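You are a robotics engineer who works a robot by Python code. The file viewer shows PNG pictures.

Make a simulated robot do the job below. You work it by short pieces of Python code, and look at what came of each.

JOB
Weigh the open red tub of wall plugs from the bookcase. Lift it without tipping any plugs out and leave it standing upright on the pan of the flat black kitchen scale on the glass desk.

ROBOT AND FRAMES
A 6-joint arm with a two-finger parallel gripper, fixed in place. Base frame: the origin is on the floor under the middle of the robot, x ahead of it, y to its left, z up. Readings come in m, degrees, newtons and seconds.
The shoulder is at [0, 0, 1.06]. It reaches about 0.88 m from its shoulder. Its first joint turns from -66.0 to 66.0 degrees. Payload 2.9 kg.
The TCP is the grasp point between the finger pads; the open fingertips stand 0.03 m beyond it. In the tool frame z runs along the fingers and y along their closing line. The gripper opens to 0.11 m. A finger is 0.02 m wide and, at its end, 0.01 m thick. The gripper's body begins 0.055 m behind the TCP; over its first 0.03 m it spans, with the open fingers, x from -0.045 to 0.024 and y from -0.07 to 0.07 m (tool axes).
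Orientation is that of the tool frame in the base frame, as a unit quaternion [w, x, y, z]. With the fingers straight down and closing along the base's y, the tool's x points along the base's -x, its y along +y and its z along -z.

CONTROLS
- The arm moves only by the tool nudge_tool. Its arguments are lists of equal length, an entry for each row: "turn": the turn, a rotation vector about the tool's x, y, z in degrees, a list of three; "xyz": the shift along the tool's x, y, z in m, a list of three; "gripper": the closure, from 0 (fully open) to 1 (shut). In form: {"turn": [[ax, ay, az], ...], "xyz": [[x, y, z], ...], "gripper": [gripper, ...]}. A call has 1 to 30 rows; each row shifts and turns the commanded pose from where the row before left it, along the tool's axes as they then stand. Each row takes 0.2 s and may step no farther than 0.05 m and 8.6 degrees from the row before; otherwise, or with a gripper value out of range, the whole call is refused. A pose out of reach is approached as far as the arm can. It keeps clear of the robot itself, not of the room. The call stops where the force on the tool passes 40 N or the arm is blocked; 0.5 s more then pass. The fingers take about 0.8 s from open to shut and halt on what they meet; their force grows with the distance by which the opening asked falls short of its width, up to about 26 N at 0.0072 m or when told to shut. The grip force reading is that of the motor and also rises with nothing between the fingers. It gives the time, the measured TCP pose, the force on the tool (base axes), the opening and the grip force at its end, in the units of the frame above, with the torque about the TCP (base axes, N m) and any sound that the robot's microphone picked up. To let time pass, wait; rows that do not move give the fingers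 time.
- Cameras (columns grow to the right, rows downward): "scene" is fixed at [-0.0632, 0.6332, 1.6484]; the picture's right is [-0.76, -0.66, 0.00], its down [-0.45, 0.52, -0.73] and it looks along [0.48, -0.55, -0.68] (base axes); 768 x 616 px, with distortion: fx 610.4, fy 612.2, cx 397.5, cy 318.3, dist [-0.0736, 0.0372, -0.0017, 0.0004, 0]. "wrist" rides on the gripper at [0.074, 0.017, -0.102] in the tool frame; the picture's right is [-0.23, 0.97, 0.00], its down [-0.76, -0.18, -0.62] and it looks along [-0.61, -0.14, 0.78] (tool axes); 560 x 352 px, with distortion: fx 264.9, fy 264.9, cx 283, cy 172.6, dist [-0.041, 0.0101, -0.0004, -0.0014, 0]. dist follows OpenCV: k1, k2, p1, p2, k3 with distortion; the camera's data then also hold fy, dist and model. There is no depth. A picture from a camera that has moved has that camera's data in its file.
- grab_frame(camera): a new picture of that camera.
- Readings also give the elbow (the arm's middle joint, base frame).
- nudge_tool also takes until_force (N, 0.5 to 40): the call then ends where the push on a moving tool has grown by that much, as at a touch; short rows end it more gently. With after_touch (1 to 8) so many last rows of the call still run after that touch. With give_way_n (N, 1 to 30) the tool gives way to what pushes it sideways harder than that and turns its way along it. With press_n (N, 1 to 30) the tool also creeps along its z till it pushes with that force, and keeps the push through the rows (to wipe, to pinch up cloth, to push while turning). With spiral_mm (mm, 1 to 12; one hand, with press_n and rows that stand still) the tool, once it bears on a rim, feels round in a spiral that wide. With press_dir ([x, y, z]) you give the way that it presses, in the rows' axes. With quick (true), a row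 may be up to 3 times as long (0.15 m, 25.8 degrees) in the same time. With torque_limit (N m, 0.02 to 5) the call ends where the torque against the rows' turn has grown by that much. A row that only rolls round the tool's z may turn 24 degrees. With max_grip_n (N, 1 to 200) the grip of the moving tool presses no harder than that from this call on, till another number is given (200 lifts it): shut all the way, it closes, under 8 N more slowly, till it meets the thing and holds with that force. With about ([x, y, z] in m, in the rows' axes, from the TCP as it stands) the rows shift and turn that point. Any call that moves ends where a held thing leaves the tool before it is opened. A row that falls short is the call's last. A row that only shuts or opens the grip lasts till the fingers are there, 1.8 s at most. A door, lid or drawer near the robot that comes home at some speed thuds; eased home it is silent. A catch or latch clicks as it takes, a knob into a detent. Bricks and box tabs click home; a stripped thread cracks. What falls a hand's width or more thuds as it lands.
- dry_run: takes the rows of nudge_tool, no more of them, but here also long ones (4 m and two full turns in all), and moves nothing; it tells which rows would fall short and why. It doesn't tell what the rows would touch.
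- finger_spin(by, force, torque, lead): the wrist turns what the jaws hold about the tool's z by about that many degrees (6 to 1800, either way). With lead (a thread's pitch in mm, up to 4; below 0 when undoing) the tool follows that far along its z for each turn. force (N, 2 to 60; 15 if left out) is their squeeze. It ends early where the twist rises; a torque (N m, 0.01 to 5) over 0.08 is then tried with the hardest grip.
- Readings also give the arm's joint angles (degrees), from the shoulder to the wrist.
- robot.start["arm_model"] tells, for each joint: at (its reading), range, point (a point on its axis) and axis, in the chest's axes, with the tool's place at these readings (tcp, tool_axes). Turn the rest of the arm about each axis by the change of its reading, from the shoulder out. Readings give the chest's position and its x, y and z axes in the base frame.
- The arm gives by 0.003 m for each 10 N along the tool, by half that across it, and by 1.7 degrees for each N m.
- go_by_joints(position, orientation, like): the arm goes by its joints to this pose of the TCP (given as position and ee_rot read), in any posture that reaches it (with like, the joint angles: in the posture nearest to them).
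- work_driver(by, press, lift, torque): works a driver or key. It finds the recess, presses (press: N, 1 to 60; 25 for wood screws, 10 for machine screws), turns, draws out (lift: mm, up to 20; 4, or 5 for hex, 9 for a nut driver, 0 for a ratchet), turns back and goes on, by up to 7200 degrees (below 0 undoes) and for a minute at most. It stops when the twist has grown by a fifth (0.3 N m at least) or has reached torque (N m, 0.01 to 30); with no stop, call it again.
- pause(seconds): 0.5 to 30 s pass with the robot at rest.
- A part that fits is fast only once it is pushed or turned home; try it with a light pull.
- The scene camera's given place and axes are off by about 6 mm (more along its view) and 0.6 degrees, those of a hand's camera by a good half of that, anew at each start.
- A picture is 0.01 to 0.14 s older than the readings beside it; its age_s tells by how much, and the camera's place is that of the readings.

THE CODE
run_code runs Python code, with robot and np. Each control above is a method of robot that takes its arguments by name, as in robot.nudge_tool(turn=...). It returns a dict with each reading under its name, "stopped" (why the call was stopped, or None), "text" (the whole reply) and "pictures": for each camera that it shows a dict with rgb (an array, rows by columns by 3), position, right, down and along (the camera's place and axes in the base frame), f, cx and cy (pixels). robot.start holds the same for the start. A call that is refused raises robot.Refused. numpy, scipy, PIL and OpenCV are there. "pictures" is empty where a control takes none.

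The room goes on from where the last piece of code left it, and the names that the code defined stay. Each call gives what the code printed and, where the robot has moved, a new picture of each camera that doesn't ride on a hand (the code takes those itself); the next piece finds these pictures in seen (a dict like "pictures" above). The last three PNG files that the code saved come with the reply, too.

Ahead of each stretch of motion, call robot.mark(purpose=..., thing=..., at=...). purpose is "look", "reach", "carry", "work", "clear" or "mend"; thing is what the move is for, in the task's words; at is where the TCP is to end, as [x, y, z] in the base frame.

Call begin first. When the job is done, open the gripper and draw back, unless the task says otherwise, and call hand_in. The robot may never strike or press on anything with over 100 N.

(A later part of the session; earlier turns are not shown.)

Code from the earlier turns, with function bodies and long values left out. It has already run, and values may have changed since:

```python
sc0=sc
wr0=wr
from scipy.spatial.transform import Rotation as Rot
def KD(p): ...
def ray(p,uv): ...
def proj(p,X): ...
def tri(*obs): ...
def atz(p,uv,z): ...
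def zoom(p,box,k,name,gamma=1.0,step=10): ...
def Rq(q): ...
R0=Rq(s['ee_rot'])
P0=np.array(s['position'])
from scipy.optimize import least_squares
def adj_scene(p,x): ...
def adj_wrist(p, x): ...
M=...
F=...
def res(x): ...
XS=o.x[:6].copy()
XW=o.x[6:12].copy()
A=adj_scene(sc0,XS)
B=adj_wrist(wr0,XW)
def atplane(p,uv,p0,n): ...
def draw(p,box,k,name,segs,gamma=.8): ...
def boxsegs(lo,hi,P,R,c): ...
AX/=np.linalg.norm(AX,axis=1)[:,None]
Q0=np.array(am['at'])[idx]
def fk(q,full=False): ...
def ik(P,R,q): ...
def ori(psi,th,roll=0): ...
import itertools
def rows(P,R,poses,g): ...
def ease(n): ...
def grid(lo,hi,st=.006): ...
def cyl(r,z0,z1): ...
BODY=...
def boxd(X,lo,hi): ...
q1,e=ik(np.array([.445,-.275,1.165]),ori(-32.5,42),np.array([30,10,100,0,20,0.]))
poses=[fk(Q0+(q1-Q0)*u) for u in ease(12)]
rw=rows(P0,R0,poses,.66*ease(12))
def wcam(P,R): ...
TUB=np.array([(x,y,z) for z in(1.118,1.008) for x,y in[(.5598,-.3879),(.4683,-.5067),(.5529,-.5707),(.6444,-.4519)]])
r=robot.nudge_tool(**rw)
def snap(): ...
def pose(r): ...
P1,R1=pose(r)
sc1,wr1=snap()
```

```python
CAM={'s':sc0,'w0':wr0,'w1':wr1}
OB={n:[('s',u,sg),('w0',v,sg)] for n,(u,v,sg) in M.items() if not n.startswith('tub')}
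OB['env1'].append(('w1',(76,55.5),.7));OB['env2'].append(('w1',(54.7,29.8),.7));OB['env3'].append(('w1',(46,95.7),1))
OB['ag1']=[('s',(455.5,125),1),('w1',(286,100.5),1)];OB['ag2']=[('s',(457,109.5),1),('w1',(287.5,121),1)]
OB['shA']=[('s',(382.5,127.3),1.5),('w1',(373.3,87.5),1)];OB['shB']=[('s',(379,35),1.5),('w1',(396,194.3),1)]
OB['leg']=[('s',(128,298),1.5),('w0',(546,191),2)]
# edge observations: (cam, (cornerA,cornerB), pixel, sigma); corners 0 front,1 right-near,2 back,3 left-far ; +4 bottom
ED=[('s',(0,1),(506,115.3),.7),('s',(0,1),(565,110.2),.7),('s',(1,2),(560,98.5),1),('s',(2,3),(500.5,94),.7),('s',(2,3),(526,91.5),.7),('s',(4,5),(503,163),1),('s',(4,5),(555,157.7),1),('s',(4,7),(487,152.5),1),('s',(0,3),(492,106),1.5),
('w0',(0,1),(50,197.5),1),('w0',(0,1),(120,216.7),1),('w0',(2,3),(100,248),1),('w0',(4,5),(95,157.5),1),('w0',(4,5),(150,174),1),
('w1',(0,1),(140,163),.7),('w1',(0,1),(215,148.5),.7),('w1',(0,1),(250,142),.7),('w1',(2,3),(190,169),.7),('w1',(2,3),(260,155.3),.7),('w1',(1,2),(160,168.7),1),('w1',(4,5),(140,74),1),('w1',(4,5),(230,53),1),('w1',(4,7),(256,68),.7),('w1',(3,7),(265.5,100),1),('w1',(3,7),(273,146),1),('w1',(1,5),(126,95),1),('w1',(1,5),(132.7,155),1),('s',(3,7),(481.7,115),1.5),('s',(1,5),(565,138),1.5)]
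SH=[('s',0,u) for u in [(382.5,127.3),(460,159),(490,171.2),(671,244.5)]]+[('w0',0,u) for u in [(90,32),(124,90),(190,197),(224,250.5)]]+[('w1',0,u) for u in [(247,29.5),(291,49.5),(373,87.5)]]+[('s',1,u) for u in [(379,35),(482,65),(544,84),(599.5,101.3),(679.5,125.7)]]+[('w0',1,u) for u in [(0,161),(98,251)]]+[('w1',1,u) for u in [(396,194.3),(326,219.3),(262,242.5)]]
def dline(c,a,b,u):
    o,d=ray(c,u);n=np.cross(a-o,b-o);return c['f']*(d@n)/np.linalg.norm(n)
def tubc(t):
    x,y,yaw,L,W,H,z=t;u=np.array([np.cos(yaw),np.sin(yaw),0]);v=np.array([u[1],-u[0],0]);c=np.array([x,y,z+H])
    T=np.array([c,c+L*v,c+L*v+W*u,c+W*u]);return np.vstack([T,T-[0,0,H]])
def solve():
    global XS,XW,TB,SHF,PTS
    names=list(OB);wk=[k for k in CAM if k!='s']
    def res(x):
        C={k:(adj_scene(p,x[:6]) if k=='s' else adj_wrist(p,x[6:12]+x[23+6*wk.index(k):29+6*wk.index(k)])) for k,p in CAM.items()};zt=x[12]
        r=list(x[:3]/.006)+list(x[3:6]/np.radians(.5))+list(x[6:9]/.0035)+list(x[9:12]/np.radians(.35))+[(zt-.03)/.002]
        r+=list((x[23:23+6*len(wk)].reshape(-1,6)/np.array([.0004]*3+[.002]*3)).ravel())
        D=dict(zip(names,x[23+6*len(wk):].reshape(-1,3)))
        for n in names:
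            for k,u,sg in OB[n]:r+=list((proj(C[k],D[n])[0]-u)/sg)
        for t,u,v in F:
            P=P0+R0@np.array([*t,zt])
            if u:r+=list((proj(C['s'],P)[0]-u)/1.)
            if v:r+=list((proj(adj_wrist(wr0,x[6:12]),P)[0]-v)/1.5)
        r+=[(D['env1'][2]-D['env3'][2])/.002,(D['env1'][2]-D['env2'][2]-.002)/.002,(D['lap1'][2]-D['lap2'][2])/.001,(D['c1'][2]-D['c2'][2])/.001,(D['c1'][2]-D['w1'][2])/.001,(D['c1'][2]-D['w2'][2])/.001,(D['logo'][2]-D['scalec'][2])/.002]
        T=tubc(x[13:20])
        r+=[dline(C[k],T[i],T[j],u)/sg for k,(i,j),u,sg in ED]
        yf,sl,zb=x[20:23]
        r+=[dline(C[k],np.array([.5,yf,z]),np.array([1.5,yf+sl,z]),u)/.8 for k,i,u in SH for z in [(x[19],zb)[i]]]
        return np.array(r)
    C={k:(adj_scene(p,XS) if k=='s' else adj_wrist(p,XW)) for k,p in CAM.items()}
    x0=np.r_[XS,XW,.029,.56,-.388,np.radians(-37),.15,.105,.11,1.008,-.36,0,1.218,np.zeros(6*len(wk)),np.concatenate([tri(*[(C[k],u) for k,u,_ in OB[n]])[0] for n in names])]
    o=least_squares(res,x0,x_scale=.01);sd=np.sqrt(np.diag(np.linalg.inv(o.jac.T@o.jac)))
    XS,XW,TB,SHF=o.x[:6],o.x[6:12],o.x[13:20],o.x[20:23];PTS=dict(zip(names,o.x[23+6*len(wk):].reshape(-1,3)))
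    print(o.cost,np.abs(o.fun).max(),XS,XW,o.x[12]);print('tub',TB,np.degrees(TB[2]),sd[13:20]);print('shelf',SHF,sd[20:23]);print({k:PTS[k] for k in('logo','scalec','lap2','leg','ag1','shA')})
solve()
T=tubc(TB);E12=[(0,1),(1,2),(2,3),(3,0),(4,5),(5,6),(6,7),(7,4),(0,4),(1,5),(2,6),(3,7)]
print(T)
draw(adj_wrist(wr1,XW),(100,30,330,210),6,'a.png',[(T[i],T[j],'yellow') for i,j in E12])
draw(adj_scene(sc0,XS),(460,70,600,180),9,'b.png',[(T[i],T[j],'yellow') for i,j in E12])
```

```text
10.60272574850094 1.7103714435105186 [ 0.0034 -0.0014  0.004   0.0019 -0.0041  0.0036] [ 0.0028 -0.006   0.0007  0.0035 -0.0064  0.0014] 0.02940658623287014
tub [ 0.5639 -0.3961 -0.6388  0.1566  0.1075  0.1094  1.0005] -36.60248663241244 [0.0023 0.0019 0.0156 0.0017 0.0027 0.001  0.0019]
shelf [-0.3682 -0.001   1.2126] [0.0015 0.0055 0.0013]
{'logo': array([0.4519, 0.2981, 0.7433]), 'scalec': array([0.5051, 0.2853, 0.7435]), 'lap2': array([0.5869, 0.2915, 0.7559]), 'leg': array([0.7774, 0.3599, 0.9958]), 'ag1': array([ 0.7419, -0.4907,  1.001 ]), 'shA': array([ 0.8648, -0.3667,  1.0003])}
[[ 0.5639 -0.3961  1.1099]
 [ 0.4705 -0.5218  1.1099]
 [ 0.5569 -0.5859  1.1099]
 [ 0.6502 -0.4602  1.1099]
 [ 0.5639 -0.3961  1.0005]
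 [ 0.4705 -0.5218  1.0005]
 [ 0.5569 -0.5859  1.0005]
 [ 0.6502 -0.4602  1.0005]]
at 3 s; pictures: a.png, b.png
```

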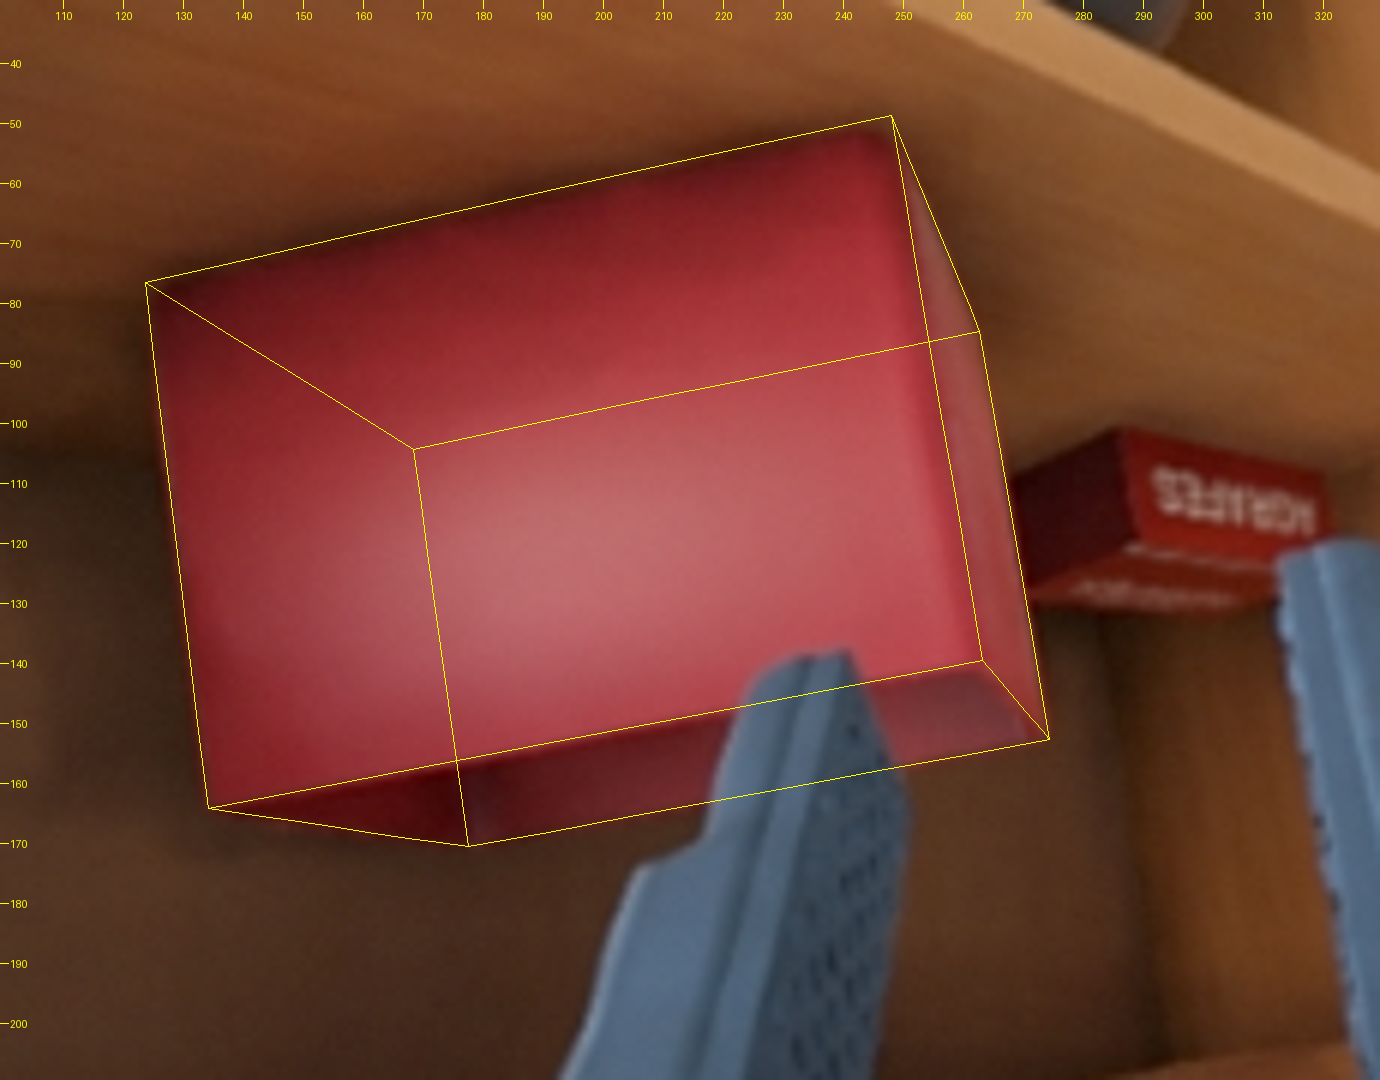

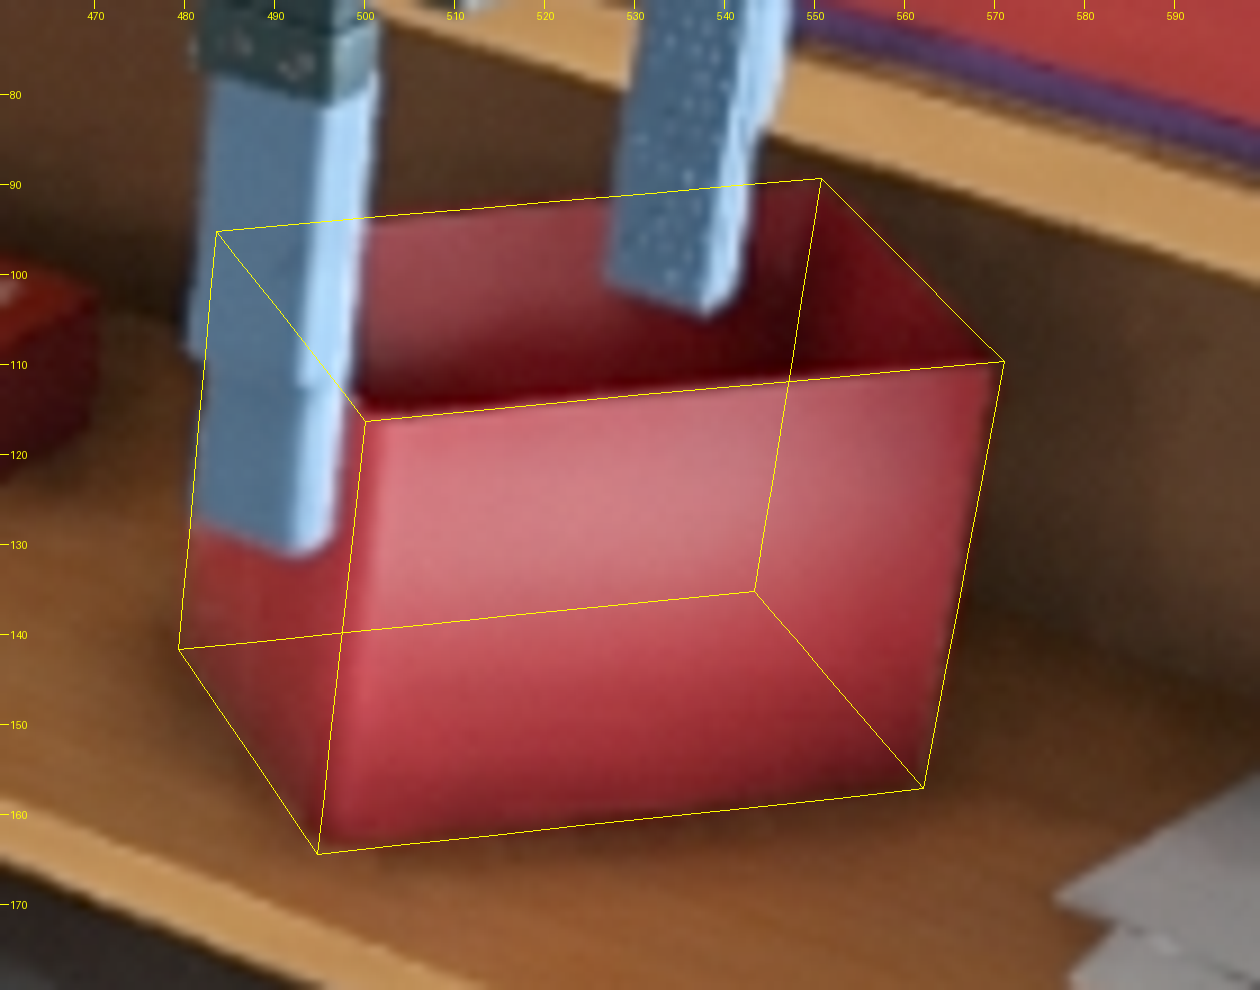

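```python
BODY=np.vstack([grid((-.024,-.056,-.105),(.024,.056,-.055),.008),grid((-.045,-.03,-.10),(-.024,.022,-.06),.008),cyl(.033,-.14,-.105),cyl(.033,-.225,-.14),grid((.058,-.002,-.13),(.102,.04,-.088),.01)])
def fingers(w):
    a=np.vstack([grid((-.01,w/2,0),(.01,w/2+.01,.03),.002),grid((-.0105,w/2,-.055),(.0105,w/2+.016,.008),.0025)]);return np.vstack([a,a*[1,-1,1]])
def tubframe():
    yaw=TB[2];u=np.array([np.cos(yaw),np.sin(yaw),0]);return np.array([TB[0],TB[1],TB[6]+TB[5]]),np.stack([u,[-u[1],u[0],0],[0,0,1]],1)
def tubd(X,C=None,U=None):
    if C is None:C,U=tubframe()
    Y=(X-C)@U;L,W,H=TB[3:6];t=.003
    return min(boxd(Y,(0,-L,-H),(t,0,0)),boxd(Y,(W-t,-L,-H),(W,0,0)),boxd(Y,(0,-t,-H),(W,0,0)),boxd(Y,(0,-L,-H),(W,-L+t,0)))
def armpts(q):
    _,_,pts,Rs=fk(q,True);ax=Rs[2]@AX[3];f=pts[3]-pts[2];f/=np.linalg.norm(f);sd=np.cross(ax,f)
    return np.array([c+ax*h+.033*(np.cos(a)*f+np.sin(a)*sd) for c in np.linspace(pts[2],pts[3],6) for h in np.linspace(-.045,.055,5) for a in np.linspace(0,6.28,12)])
def ceil(X):return boxd(X,(.13,-.7,SHF[2]),(.88,SHF[0],2))
C,U=tubframe();psi=np.degrees(TB[2])
for th in (25,30,35,40):
  for d in (.025,.032,.04,.05):
    t=np.radians(th);dz=-((d-.003)*np.tan(t)-(.0105+.004)/np.cos(t))-0.003*np.tan(t)
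    P=C+U@[d,-.001,dz];R=ori(psi,th);q,e=ik(P,R,q1)
    print(th,d,'dz %.4f tipdepth %.4f ceil %.4f arm %.3f fing %.4f body %.4f'%(dz,-dz+.03*np.sin(t)+.01*np.cos(t),ceil(P+BODY@R.T),ceil(armpts(q)),tubd(P+fingers(.03)@R.T),tubd(P+BODY@R.T)),q.round(0))
```

```text
25 0.025 dz 0.0043 tipdepth 0.0174 ceil 0.0153 arm 0.052 fing 0.0029 body 0.0342 [35. 38. 83.  2. -6.  1.]
25 0.032 dz 0.0011 tipdepth 0.0207 ceil 0.0179 arm 0.048 fing 0.0029 body 0.0265 [35. 39. 81.  2. -5.  1.]
25 0.04 dz -0.0027 tipdepth 0.0244 ceil 0.0180 arm 0.043 fing 0.0027 body 0.0177 [35. 40. 79.  2. -5.  1.]
25 0.05 dz -0.0073 tipdepth 0.0291 ceil 0.0179 arm 0.038 fing 0.0028 body 0.0068 [35. 42. 77.  2. -4.  1.]
30 0.025 dz 0.0023 tipdepth 0.0214 ceil 0.0093 arm 0.049 fing 0.0026 body 0.0345 [35. 38. 80.  2.  2.  1.]
30 0.032 dz -0.0017 tipdepth 0.0254 ceil 0.0094 arm 0.045 fing 0.0028 body 0.0265 [35. 39. 78.  2.  3.  1.]
30 0.04 dz -0.0064 tipdepth 0.0300 ceil 0.0091 arm 0.040 fing 0.0025 body 0.0172 [35. 41. 76.  2.  3.  1.]
30 0.05 dz -0.0121 tipdepth 0.0358 ceil 0.0090 arm 0.035 fing 0.0026 body 0.0058 [35. 43. 73.  2.  4.  1.]
35 0.025 dz 0.0002 tipdepth 0.0252 ceil 0.0013 arm 0.045 fing 0.0024 body 0.0347 [35. 39. 76.  2. 10.  1.]
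35 0.032 dz -0.0047 tipdepth 0.0301 ceil 0.0017 arm 0.041 fing 0.0024 body 0.0261 [35. 40. 74.  2. 11.  1.]
35 0.04 dz -0.0103 tipdepth 0.0357 ceil 0.0017 arm 0.036 fing 0.0025 body 0.0164 [35. 42. 72.  2. 11.  1.]
35 0.05 dz -0.0173 tipdepth 0.0427 ceil 0.0010 arm 0.031 fing 0.0025 body 0.0044 [35. 44. 70.  2. 12.  1.]
40 0.025 dz -0.0020 tipdepth 0.0290 ceil -0.0048 arm 0.040 fing 0.0023 body 0.0346 [35. 40. 72.  2. 19.  1.]
40 0.032 dz -0.0079 tipdepth 0.0349 ceil -0.0039 arm 0.036 fing 0.0021 body 0.0254 [35. 41. 70.  2. 19.  1.]
40 0.04 dz -0.0146 tipdepth 0.0416 ceil -0.0045 arm 0.032 fing 0.0021 body 0.0150 [35. 43. 68.  2. 19.  1.]
40 0.05 dz -0.0230 tipdepth 0.0500 ceil -0.0037 arm 0.026 fing 0.0022 body 0.0024 [35. 45. 65.  2. 20.  1.]
at 3 s; pictures: none, as the robot has not moved
```

```python
from scipy.interpolate import PchipInterpolator as PC
def tp(v):
    C,U=tubframe();return C+U@np.array(v[:3]),ori(v[3],v[4],v[5] if len(v)>5 else 0)
def angs(R):
    z=R[:,2];ps=np.degrees(np.arctan2(z[1],z[0]));th=np.degrees(np.arcsin(-z[2]))
    return [ps,th,np.degrees(Rot.from_matrix(ori(ps,th).T@R).as_rotvec()[2])]
def tv(P,R):
    C,U=tubframe();return np.r_[(P-C)@U,angs(R)]
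def spl(W,n,e=ease):
    W=np.array(W,float);d=np.r_[0,np.cumsum(np.linalg.norm(np.diff(W,axis=0)*[1,1,1,.003,.003,.003],axis=1))]
    return PC(d/d[-1],W)(e(n))
def check(poses,w,q):
    for P,R in poses:
        q,e=ik(P,R,q)
        print(tv(P,R),'ceil %.4f arm %.3f fing %.4f body %.4f'%(ceil(P+BODY@R.T),ceil(armpts(q)),tubd(P+fingers(w)@R.T),tubd(P+BODY@R.T)),q.round(0),round(e,2))
W1=[-.045,0,.031,psi,20,0]
poses=[tp(v) for v in spl([tv(P1,R1),[-.10,.010,.039,-35,27,0],W1],7)]
check(poses,.039,q1);print()
check([tp(v) for v in spl([W1,[-.02,-.001,.028,psi,20,0],[.015,-.001,.014,psi,21.5,0],[.049,-.001,-.007,psi,25,0]],10)],.039,q1)
rw=rows(P1,R1,poses,.66);print(robot.dry_run(**rw)['text'])
```

```text
[ -0.1621   0.0254   0.0539 -32.5532  40.2783   0.028 ] ceil 0.0562 arm 0.157 fing 0.1373 body 0.2137 [ 31.   9. 110.   1.  12.   1.] 0.0
[ -0.1462   0.0209   0.0494 -33.2565  36.2048   0.0164] ceil 0.0459 arm 0.149 fing 0.1211 body 0.2005 [ 32.  11. 110.   1.   5.   1.] 0.0
[ -0.1234   0.0152   0.0438 -34.1655  31.2113   0.0045] ceil 0.0326 arm 0.138 fing 0.0985 body 0.1812 [ 33.  14. 110.   1.  -3.   1.] 0.0
[ -0.0974   0.0094   0.0385 -35.0881  26.5799   0.    ] ceil 0.0230 arm 0.123 fing 0.0736 body 0.1580 [ 33.  18. 108.   2. -10.   1.] 0.0
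[ -0.0721   0.0046   0.0344 -35.8709  22.9942   0.    ] ceil 0.0169 arm 0.109 fing 0.0495 body 0.1342 [ 34.  22. 105.   2. -14.   1.] 0.0
[ -0.0527   0.0012   0.0319 -36.4043  20.7653   0.    ] ceil 0.0086 arm 0.099 fing 0.0305 body 0.1154 [ 34.  25. 102.   3. -17.   2.] 0.0
[ -0.045    0.       0.031  -36.6025  20.       0.    ] ceil 0.0073 arm 0.094 fing 0.0232 body 0.1079 [ 34.  26. 101.   3. -17.   2.] 0.0

[ -0.042   -0.0002   0.0309 -36.6025  20.       0.    ] ceil 0.0066 arm 0.092 fing 0.0206 body 0.1051 [ 34.  27. 101.   3. -17.   2.] 0.0
[ -0.034   -0.0006   0.0302 -36.6025  20.       0.    ] ceil 0.0044 arm 0.088 fing 0.0140 body 0.0973 [ 34.  28.  99.   2. -16.   2.] 0.0
[ -0.0225  -0.001    0.0285 -36.6025  20.       0.    ] ceil 0.0031 arm 0.081 fing 0.0088 body 0.0860 [ 34.  29.  96.   2. -16.   1.] 0.0
[ -0.009   -0.001    0.025  -36.6025  20.2019   0.    ] ceil 0.0010 arm 0.073 fing 0.0093 body 0.0722 [ 34.  31.  93.   2. -14.   1.] 0.0
[  0.0053  -0.001    0.0188 -36.6025  20.9019   0.    ] ceil 0.0062 arm 0.065 fing 0.0079 body 0.0569 [ 34.  34.  90.   2. -13.   1.] 0.0
[  0.0189  -0.001    0.012  -36.6025  21.7623   0.    ] ceil 0.0118 arm 0.057 fing 0.0066 body 0.0419 [ 34.  36.  86.   2. -11.   1.] 0.0
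[  0.0309  -0.001    0.0053 -36.6025  22.8049  -0.    ] ceil 0.0172 arm 0.050 fing 0.0053 body 0.0285 [35. 38. 83.  2. -8.  1.] 0.0
[  0.0405  -0.001   -0.0009 -36.6025  23.875    0.    ] ceil 0.0189 arm 0.044 fing 0.0039 body 0.0176 [35. 40. 80.  2. -6.  1.] 0.0
[  0.0467  -0.001   -0.0053 -36.6025  24.6867  -0.    ] ceil 0.0183 arm 0.040 fing 0.0030 body 0.0104 [35. 41. 78.  2. -5.  1.] 0.0
[  0.049   -0.001   -0.007  -36.6025  25.       0.    ] ceil 0.0180 arm 0.038 fing 0.0026 body 0.0078 [35. 42. 77.  2. -4.  1.] 0.0
every row is in reach
at 3 s; pictures: scene
```

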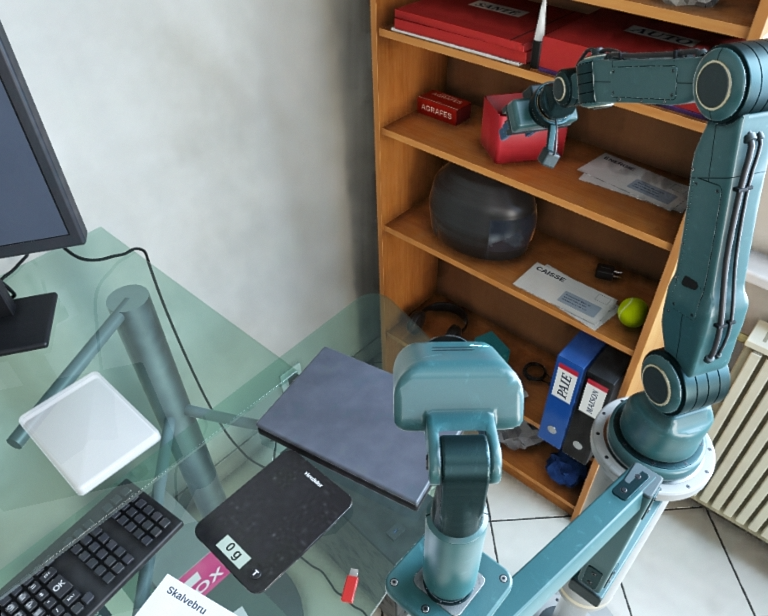

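```python
W1=[-.05,0,.028,psi,13,0]
poses=[tp(v) for v in spl([tv(P1,R1),[-.105,.011,.038,-35,24,0],W1],8)]
check(poses,.039,q1);print()
check([tp(v) for v in spl([W1,[-.02,-.001,.025,psi,13,0],[.012,-.001,.016,psi,16,0],[.049,-.001,-.0065,psi,25,0]],10)],.039,q1)
rw=rows(P1,R1,poses,.66);print(np.linalg.norm(rw['turn'],axis=1).max())
```

```text
[ -0.1636   0.0259   0.0543 -32.5031  40.4509   0.029 ] ceil 0.0574 arm 0.158 fing 0.1389 body 0.2150 [ 31.   9. 110.   1.  12.   1.] 0.0
[ -0.1517   0.0225   0.0504 -33.094   36.6101   0.0193] ceil 0.0500 arm 0.153 fing 0.1265 body 0.2054 [ 32.  10. 111.   1.   6.   1.] 0.0
[ -0.1341   0.0179   0.0452 -33.8814  31.4499   0.008 ] ceil 0.0400 arm 0.145 fing 0.1088 body 0.1908 [ 32.  13. 112.   1.  -3.   1.] 0.0
[ -0.113    0.0128   0.0398 -34.713   25.9284   0.0006] ceil 0.0312 arm 0.134 fing 0.0882 body 0.1724 [ 33.  16. 112.   2. -12.   1.] 0.0
[ -0.0909   0.0079   0.035  -35.4687  20.8277   0.    ] ceil 0.0281 arm 0.122 fing 0.0669 body 0.1514 [ 33.  20. 110.   2. -19.   2.] 0.0
[ -0.0706   0.0038   0.0313 -36.07    16.7113   0.    ] ceil 0.0223 arm 0.111 fing 0.0464 body 0.1311 [ 33.  23. 108.   3. -25.   2.] 0.0
[ -0.0557   0.001    0.0289 -36.4615  13.9903   0.    ] ceil 0.0187 arm 0.102 fing 0.0313 body 0.1159 [ 34.  26. 106.   3. -28.   2.] 0.0
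[ -0.05     0.       0.028  -36.6025  13.       0.    ] ceil 0.0186 arm 0.098 fing 0.0257 body 0.1100 [ 34.  27. 106.   3. -30.   2.] 0.0

[ -0.0467  -0.0002   0.0279 -36.6025  13.       0.    ] ceil 0.0181 arm 0.096 fing 0.0228 body 0.1068 [ 34.  27. 105.   3. -29.   2.] 0.0
[ -0.0378  -0.0006   0.0273 -36.6025  13.       0.    ] ceil 0.0167 arm 0.091 fing 0.0153 body 0.0980 [ 34.  29. 103.   3. -29.   2.] 0.0
[ -0.025   -0.001    0.0257 -36.6025  13.       0.    ] ceil 0.0151 arm 0.084 fing 0.0092 body 0.0852 [ 34.  30. 100.   3. -28.   2.] 0.0
[ -0.0098  -0.001    0.023  -36.6025  13.4154  -0.    ] ceil 0.0137 arm 0.075 fing 0.0094 body 0.0700 [ 34.  32.  97.   3. -26.   2.] 0.0
[  0.0062  -0.001    0.0182 -36.6025  15.1971   0.    ] ceil 0.0149 arm 0.066 fing 0.0080 body 0.0539 [ 34.  35.  92.   2. -22.   1.] 0.0
[  0.0203  -0.001    0.0124 -36.6025  17.3236  -0.    ] ceil 0.0176 arm 0.058 fing 0.0065 body 0.0393 [ 34.  37.  88.   2. -17.   1.] 0.0
[  0.0323  -0.001    0.0059 -36.6025  19.8595  -0.    ] ceil 0.0205 arm 0.050 fing 0.0051 body 0.0267 [ 34.  39.  84.   2. -13.   1.] 0.0
[  0.0413  -0.001   -0.0002 -36.6025  22.3698   0.    ] ceil 0.0216 arm 0.044 fing 0.0040 body 0.0167 [35. 40. 80.  2. -8.  1.] 0.0
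[  0.047   -0.001   -0.0047 -36.6025  24.2657   0.    ] ceil 0.0188 arm 0.040 fing 0.0033 body 0.0102 [35. 41. 78.  2. -5.  1.] 0.0
[  0.049   -0.001   -0.0065 -36.6025  25.       0.    ] ceil 0.0177 arm 0.038 fing 0.0031 body 0.0079 [35. 42. 77.  2. -4.  1.] 0.0
5.583240566742918
at 3 s; pictures: none, as the robot has not moved
```

```python
robot.mark(purpose="reach",thing="open red tub of wall plugs",at=tp([.049,-.001,-.0065,psi,25])[0].tolist())
r=robot.nudge_tool(**rw);print(r['text'])
P2,R2=pose(r);print(tv(P2,R2))
sc2,wr2=snap()
zoom(wr2,(0,0,560,352),2,'a.png',.8,20)
draw(adj_wrist(wr2,XW),(0,0,360,200),4,'b.png',[(T[i],T[j],'yellow') for i,j in E12[:4]])
zoom(sc2,(430,20,650,210),6,'c.png',.7)
```

```text
time_s: 4.9
position: [0.5231, -0.3682, 1.1371]
ee_rot: [0.591, 0.248, 0.742, -0.197]
contact_force: [0.1, 0.2, 0.0]
wrist_torque: [0.0, -0.01, 0.0]
width: 0.0388
grip_force: 0.0
joint angles: [33.9, 27.2, 0.0, 105.5, 3.2, -29.7, 2.2]
elbow: [0.1602, -0.1058, 1.3743]
joints allow a turn about the tool's z of: [170.0, -170.0]
chest position: [0.0009, -0.0007, 1.0598]
chest axes: [[1.0, 0.0, 0.0], [0.0, 1.0, 0.0], [0.0, 0.0, 1.0]]
[ -0.0494  -0.0019   0.0272 -36.9162  12.9407   0.0463]
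at 5 s; pictures: scene, a.png, b.png, c.png
```

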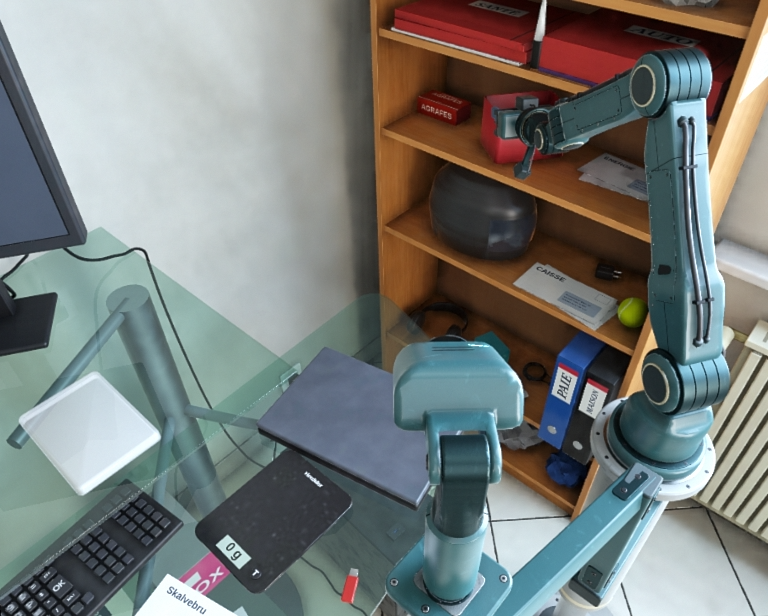

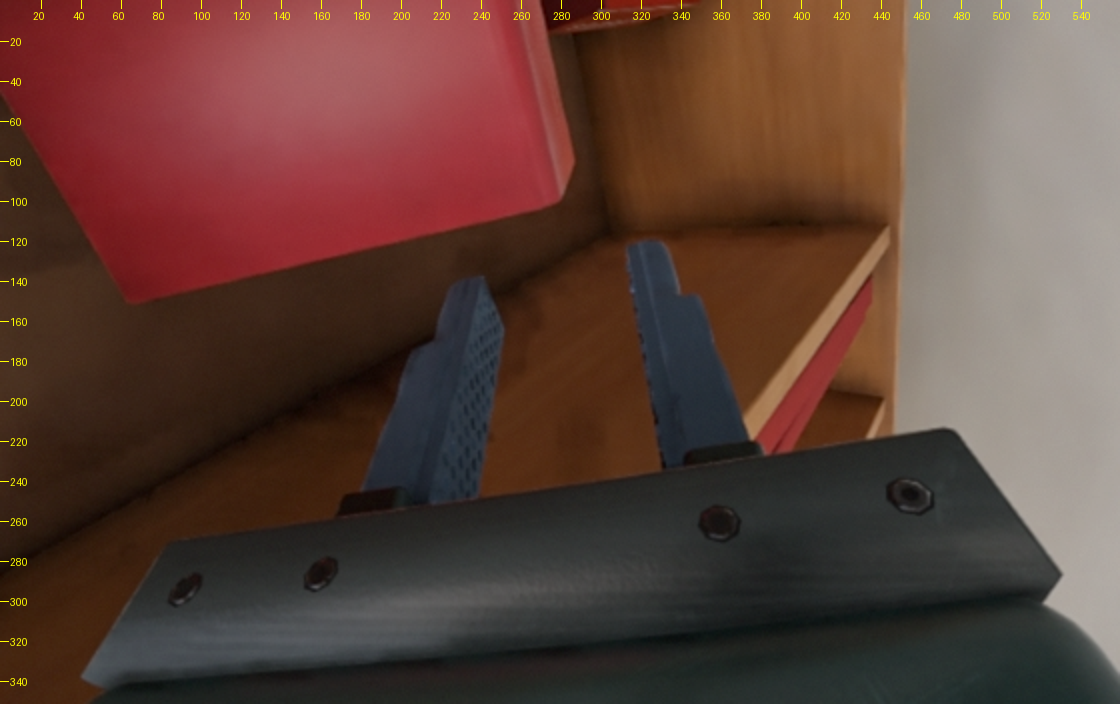

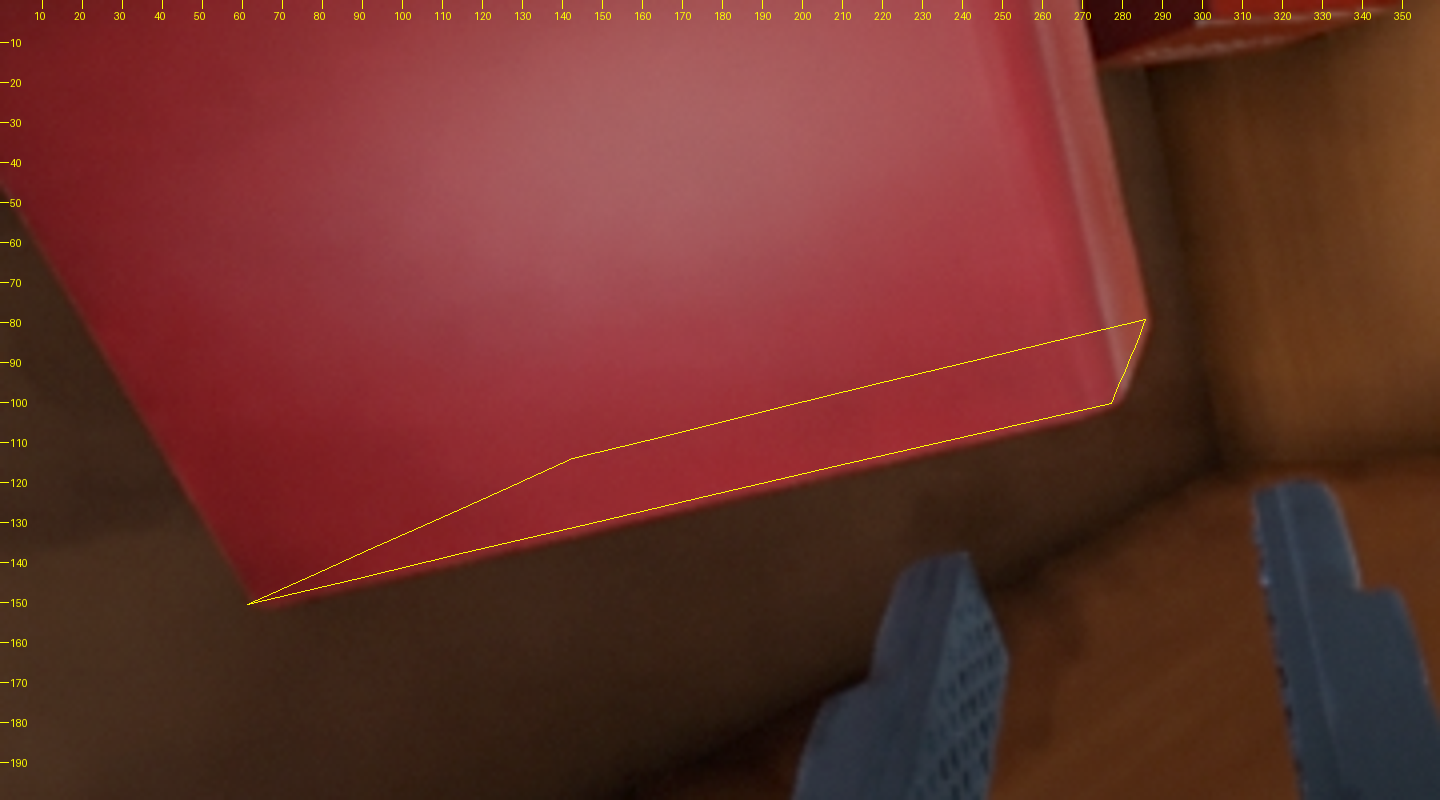

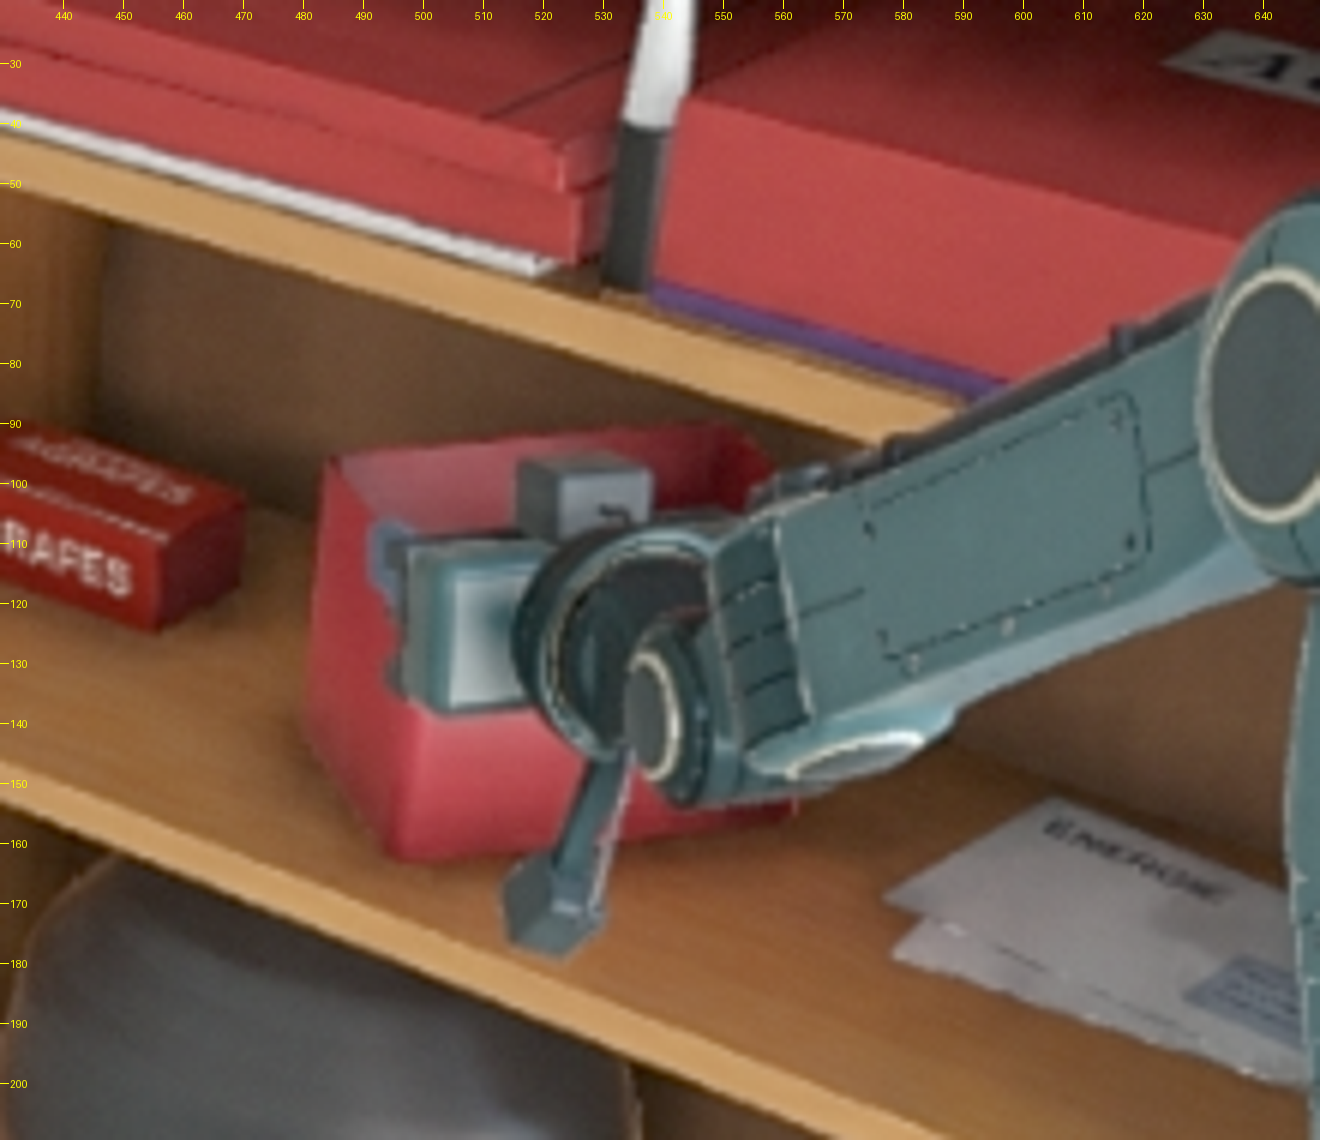

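```python
CAM['w2']=wr2
ED+=[('w2',(0,1),(75,150),.7),('w2',(0,1),(170,126.3),.7),('w2',(0,1),(270,103),.7),('w2',(0,3),(283.5,91),.7),('w2',(3,7),(270.5,2),1),('w2',(3,7),(286,74),1),('w2',(1,5),(0,46),2),('w2',(1,5),(60,144),2)]
OB['shB'].append(('w2',(443.5,111.5),1.2));SH+=[('w2',1,(443.5,111.5)),('w2',1,(372,207))]
solve();T=tubc(TB);psi=np.degrees(TB[2])
def integ(P,R,rw):
    for t,x in zip(rw['turn'],rw['xyz']):P=P+R@x;R=R@Rot.from_rotvec(np.radians(t)).as_matrix()
    return P,R
Pc,Rc=integ(*fk(q1),rw);print('cmd',tv(Pc,Rc),'meas',tv(P2,R2))
draw(adj_scene(sc2,XS),(470,70,600,190),9,'c.png',boxsegs((-.045,-.016,-.10),(-.024,.016,-.07),P2,R2,'yellow')+boxsegs((-.024,-.055,-.105),(.024,.055,-.075),P2,R2,'lime')+[(P2+R2@[.033*np.cos(a),.033*np.sin(a),-.135],P2+R2@[.033*np.cos(a+.3),.033*np.sin(a+.3),-.135],'cyan') for a in np.arange(0,6.3,.3)],.6)
```

```text
12.483099804718881 1.563925733302873 [ 0.0031 -0.0018  0.0051  0.0027 -0.0045  0.0039] [ 0.0026 -0.0055  0.0001  0.0036 -0.0053  0.0026] 0.02871396784915647
tub [ 0.5642 -0.3948 -0.6423  0.1566  0.1074  0.1093  1.0014] -36.80074394848144 [0.0015 0.0012 0.0103 0.0014 0.0026 0.0008 0.0013]
shelf [-0.3675 -0.0009  1.2134] [0.001  0.0041 0.0011]
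{'logo': array([0.4519, 0.2988, 0.7449]), 'scalec': array([0.5051, 0.286 , 0.7451]), 'lap2': array([0.5868, 0.2922, 0.7575]), 'leg': array([0.7772, 0.3603, 0.9973]), 'ag1': array([ 0.7415, -0.4895,  1.0021]), 'shA': array([ 0.8643, -0.3655,  1.0016])}
cmd [ -0.0492  -0.0027   0.0264 -36.8153  13.0493  -0.029 ] meas [ -0.0488  -0.0033   0.0264 -36.9162  12.9407   0.0463]
at 5 s; pictures: c.png
```

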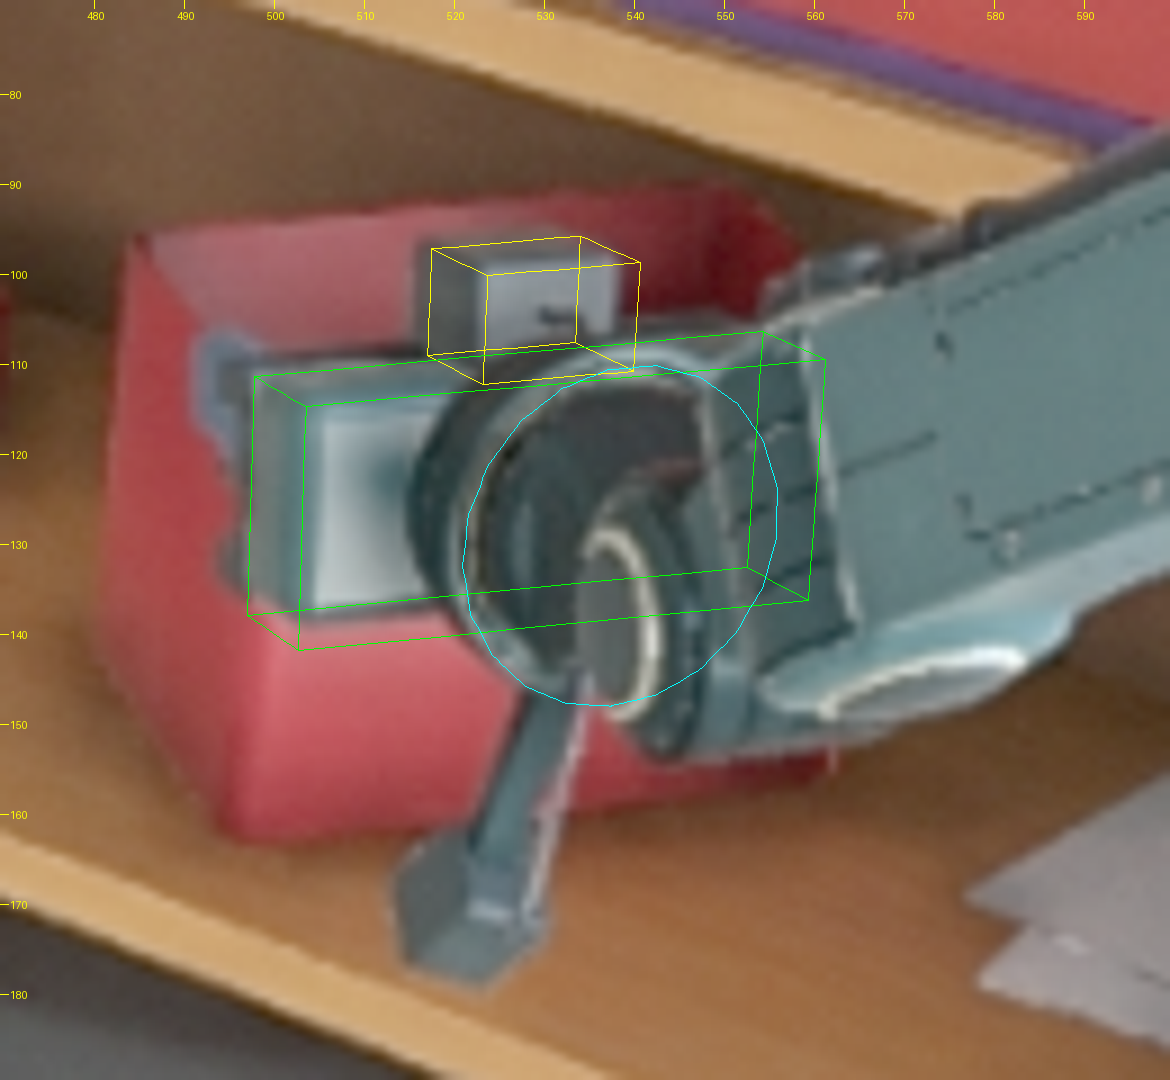

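```python
G=[.049,-.001,-.0065,psi,25,0]
poses=[tp(v) for v in spl([tv(Pc,Rc),[-.02,-.0015,.0245,psi,13.2,0],[.012,-.001,.016,psi,16,0],G],9)]
check(poses,.035,q1)
def go(poses,g,**kw):
    global Pc,Rc
    r=robot.nudge_tool(**rows(Pc,Rc,poses,g),**kw)
    Pc,Rc=poses[-1] if r['stopped'] is None else pose(r)
    print(r['text'].split('elbow')[0],'stopped',r['stopped'],'|',r['text'].split('chest axes')[1][55:]);return r
robot.mark(purpose="reach",thing="open red tub of wall plugs",at=tp(G)[0].tolist())
r=go(poses,.66+.10*ease(9))
P3,R3=pose(r);print(tv(P3,R3))
sc3,wr3=snap()
draw(adj_wrist(wr3,XW),(0,0,560,352),2,'a.png',[(T[i],T[j],'yellow') for i,j in E12[:4]])
draw(adj_scene(sc3,XS),(430,20,650,210),6,'c.png',[(T[i],T[j],'yellow') for i,j in E12[4:8]])
```

```text
[ -0.0452  -0.0025   0.0263 -36.8125  13.0523  -0.0233] ceil 0.0187 arm 0.095 fing 0.0207 body 0.1050 [ 34.  28. 105.   3. -29.   2.] 0.0
[ -0.0346  -0.002    0.0258 -36.8055  13.0889  -0.0094] ceil 0.0169 arm 0.090 fing 0.0120 body 0.0945 [ 34.  29. 102.   3. -28.   2.] 0.0
[ -0.0196  -0.0015   0.0245 -36.8007  13.2044   0.    ] ceil 0.0150 arm 0.082 fing 0.0087 body 0.0797 [ 34.  31.  99.   3. -27.   2.] 0.0
[ -0.0021  -0.0011   0.0208 -36.8007  14.3054   0.    ] ceil 0.0136 arm 0.072 fing 0.0086 body 0.0622 [ 34.  33.  95.   3. -24.   2.] 0.0
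[  0.0147  -0.001    0.0149 -36.8007  16.377    0.    ] ceil 0.0164 arm 0.063 fing 0.0071 body 0.0452 [ 34.  36.  90.   3. -19.   2.] 0.0
[  0.0289  -0.001    0.0081 -36.8007  18.9881  -0.    ] ceil 0.0195 arm 0.054 fing 0.0056 body 0.0304 [ 34.  38.  85.   3. -14.   1.] 0.0
[  0.0398  -0.001    0.0011 -36.8007  21.8359   0.    ] ceil 0.0226 arm 0.046 fing 0.0043 body 0.0185 [34. 40. 81.  2. -9.  1.] 0.0
[  0.0466  -0.001   -0.0043 -36.8007  24.0999   0.    ] ceil 0.0194 arm 0.041 fing 0.0034 body 0.0107 [34. 41. 78.  2. -5.  1.] 0.0
[  0.049   -0.001   -0.0065 -36.8007  25.       0.    ] ceil 0.0182 arm 0.040 fing 0.0031 body 0.0079 [34. 42. 77.  2. -4.  1.] 0.0
time_s: 7.4
position: [0.6012, -0.4234, 1.1036]
ee_rot: [0.512, 0.267, 0.799, -0.169]
contact_force: [0.6, -0.3, -0.8]
wrist_torque: [-0.03, 0.02, 0.0]
width: 0.026
grip_force: 0.0
joint angles: [34.4, 41.8, 0.0, 77.2, 2.2, -4.2, 1.3]
 stopped None | 
[  0.0468  -0.0008  -0.0071 -36.7449  24.7601   0.211 ]
at 7 s; pictures: scene, a.png, c.png
```

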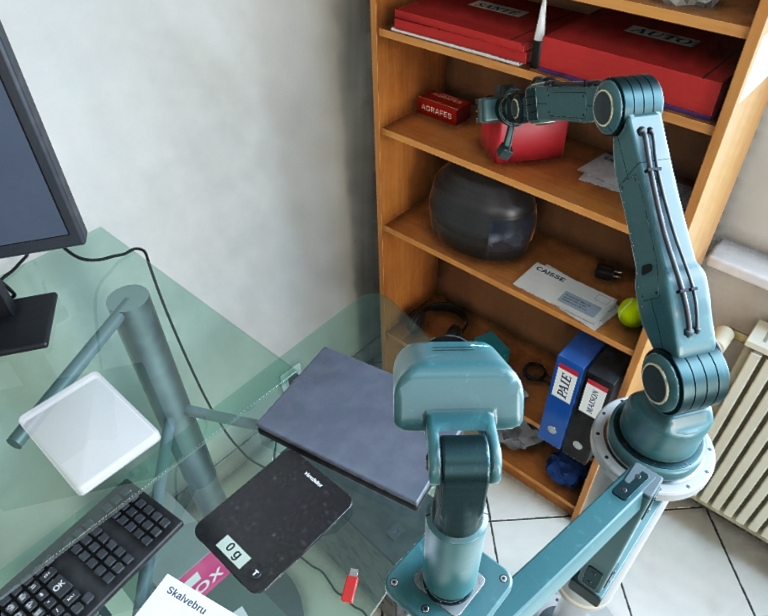

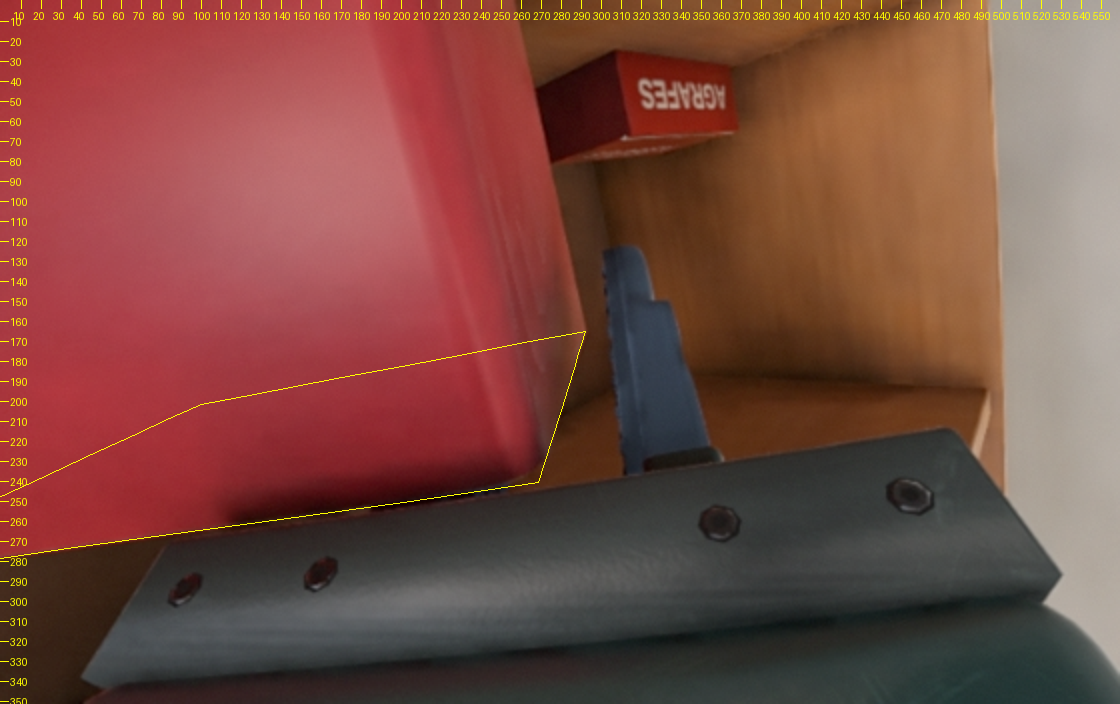

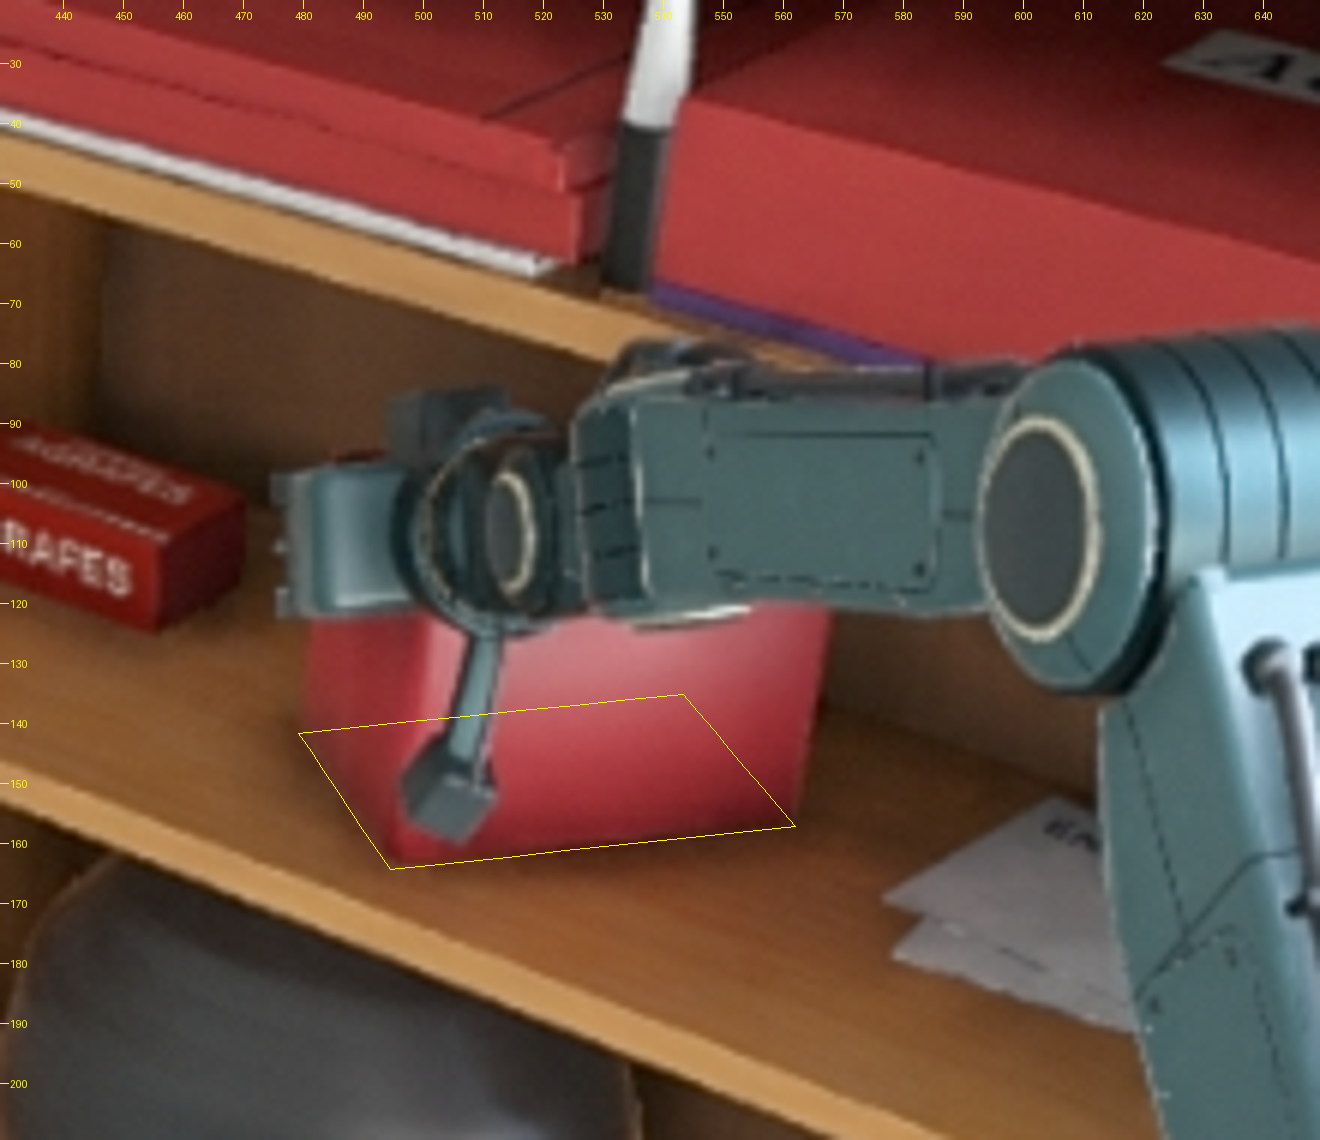

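```python
robot.mark(purpose="reach",thing="open red tub of wall plugs",at=Pc.tolist())
r=go([(Pc,Rc)],1.0)
P4,R4=pose(r);print(tv(P4,R4))
sc4,wr4=snap()
draw(adj_wrist(wr4,XW),(0,0,560,352),2,'a.png',[(T[i],T[j],'yellow') for i,j in E12[:4]])
draw(adj_scene(sc4,XS),(430,20,650,210),6,'c.png',[(T[i],T[j],'yellow') for i,j in E12[4:8]])
```

```text
time_s: 8.2
position: [0.6011, -0.4234, 1.1037]
ee_rot: [0.512, 0.266, 0.799, -0.17]
contact_force: [0.7, 0.1, -0.2]
mean force: [0.2, 0.12, -0.16]
wrist_torque: [-0.01, -0.03, 0.01]
width: 0.0024
grip_force: 25.4
joint angles: [34.4, 41.8, 0.0, 77.2, 2.2, -4.2, 1.3]
 stopped None | 
[  0.0467  -0.0008  -0.007  -36.7812  24.7102   0.0457]
at 8 s; pictures: scene, a.png, c.png
```

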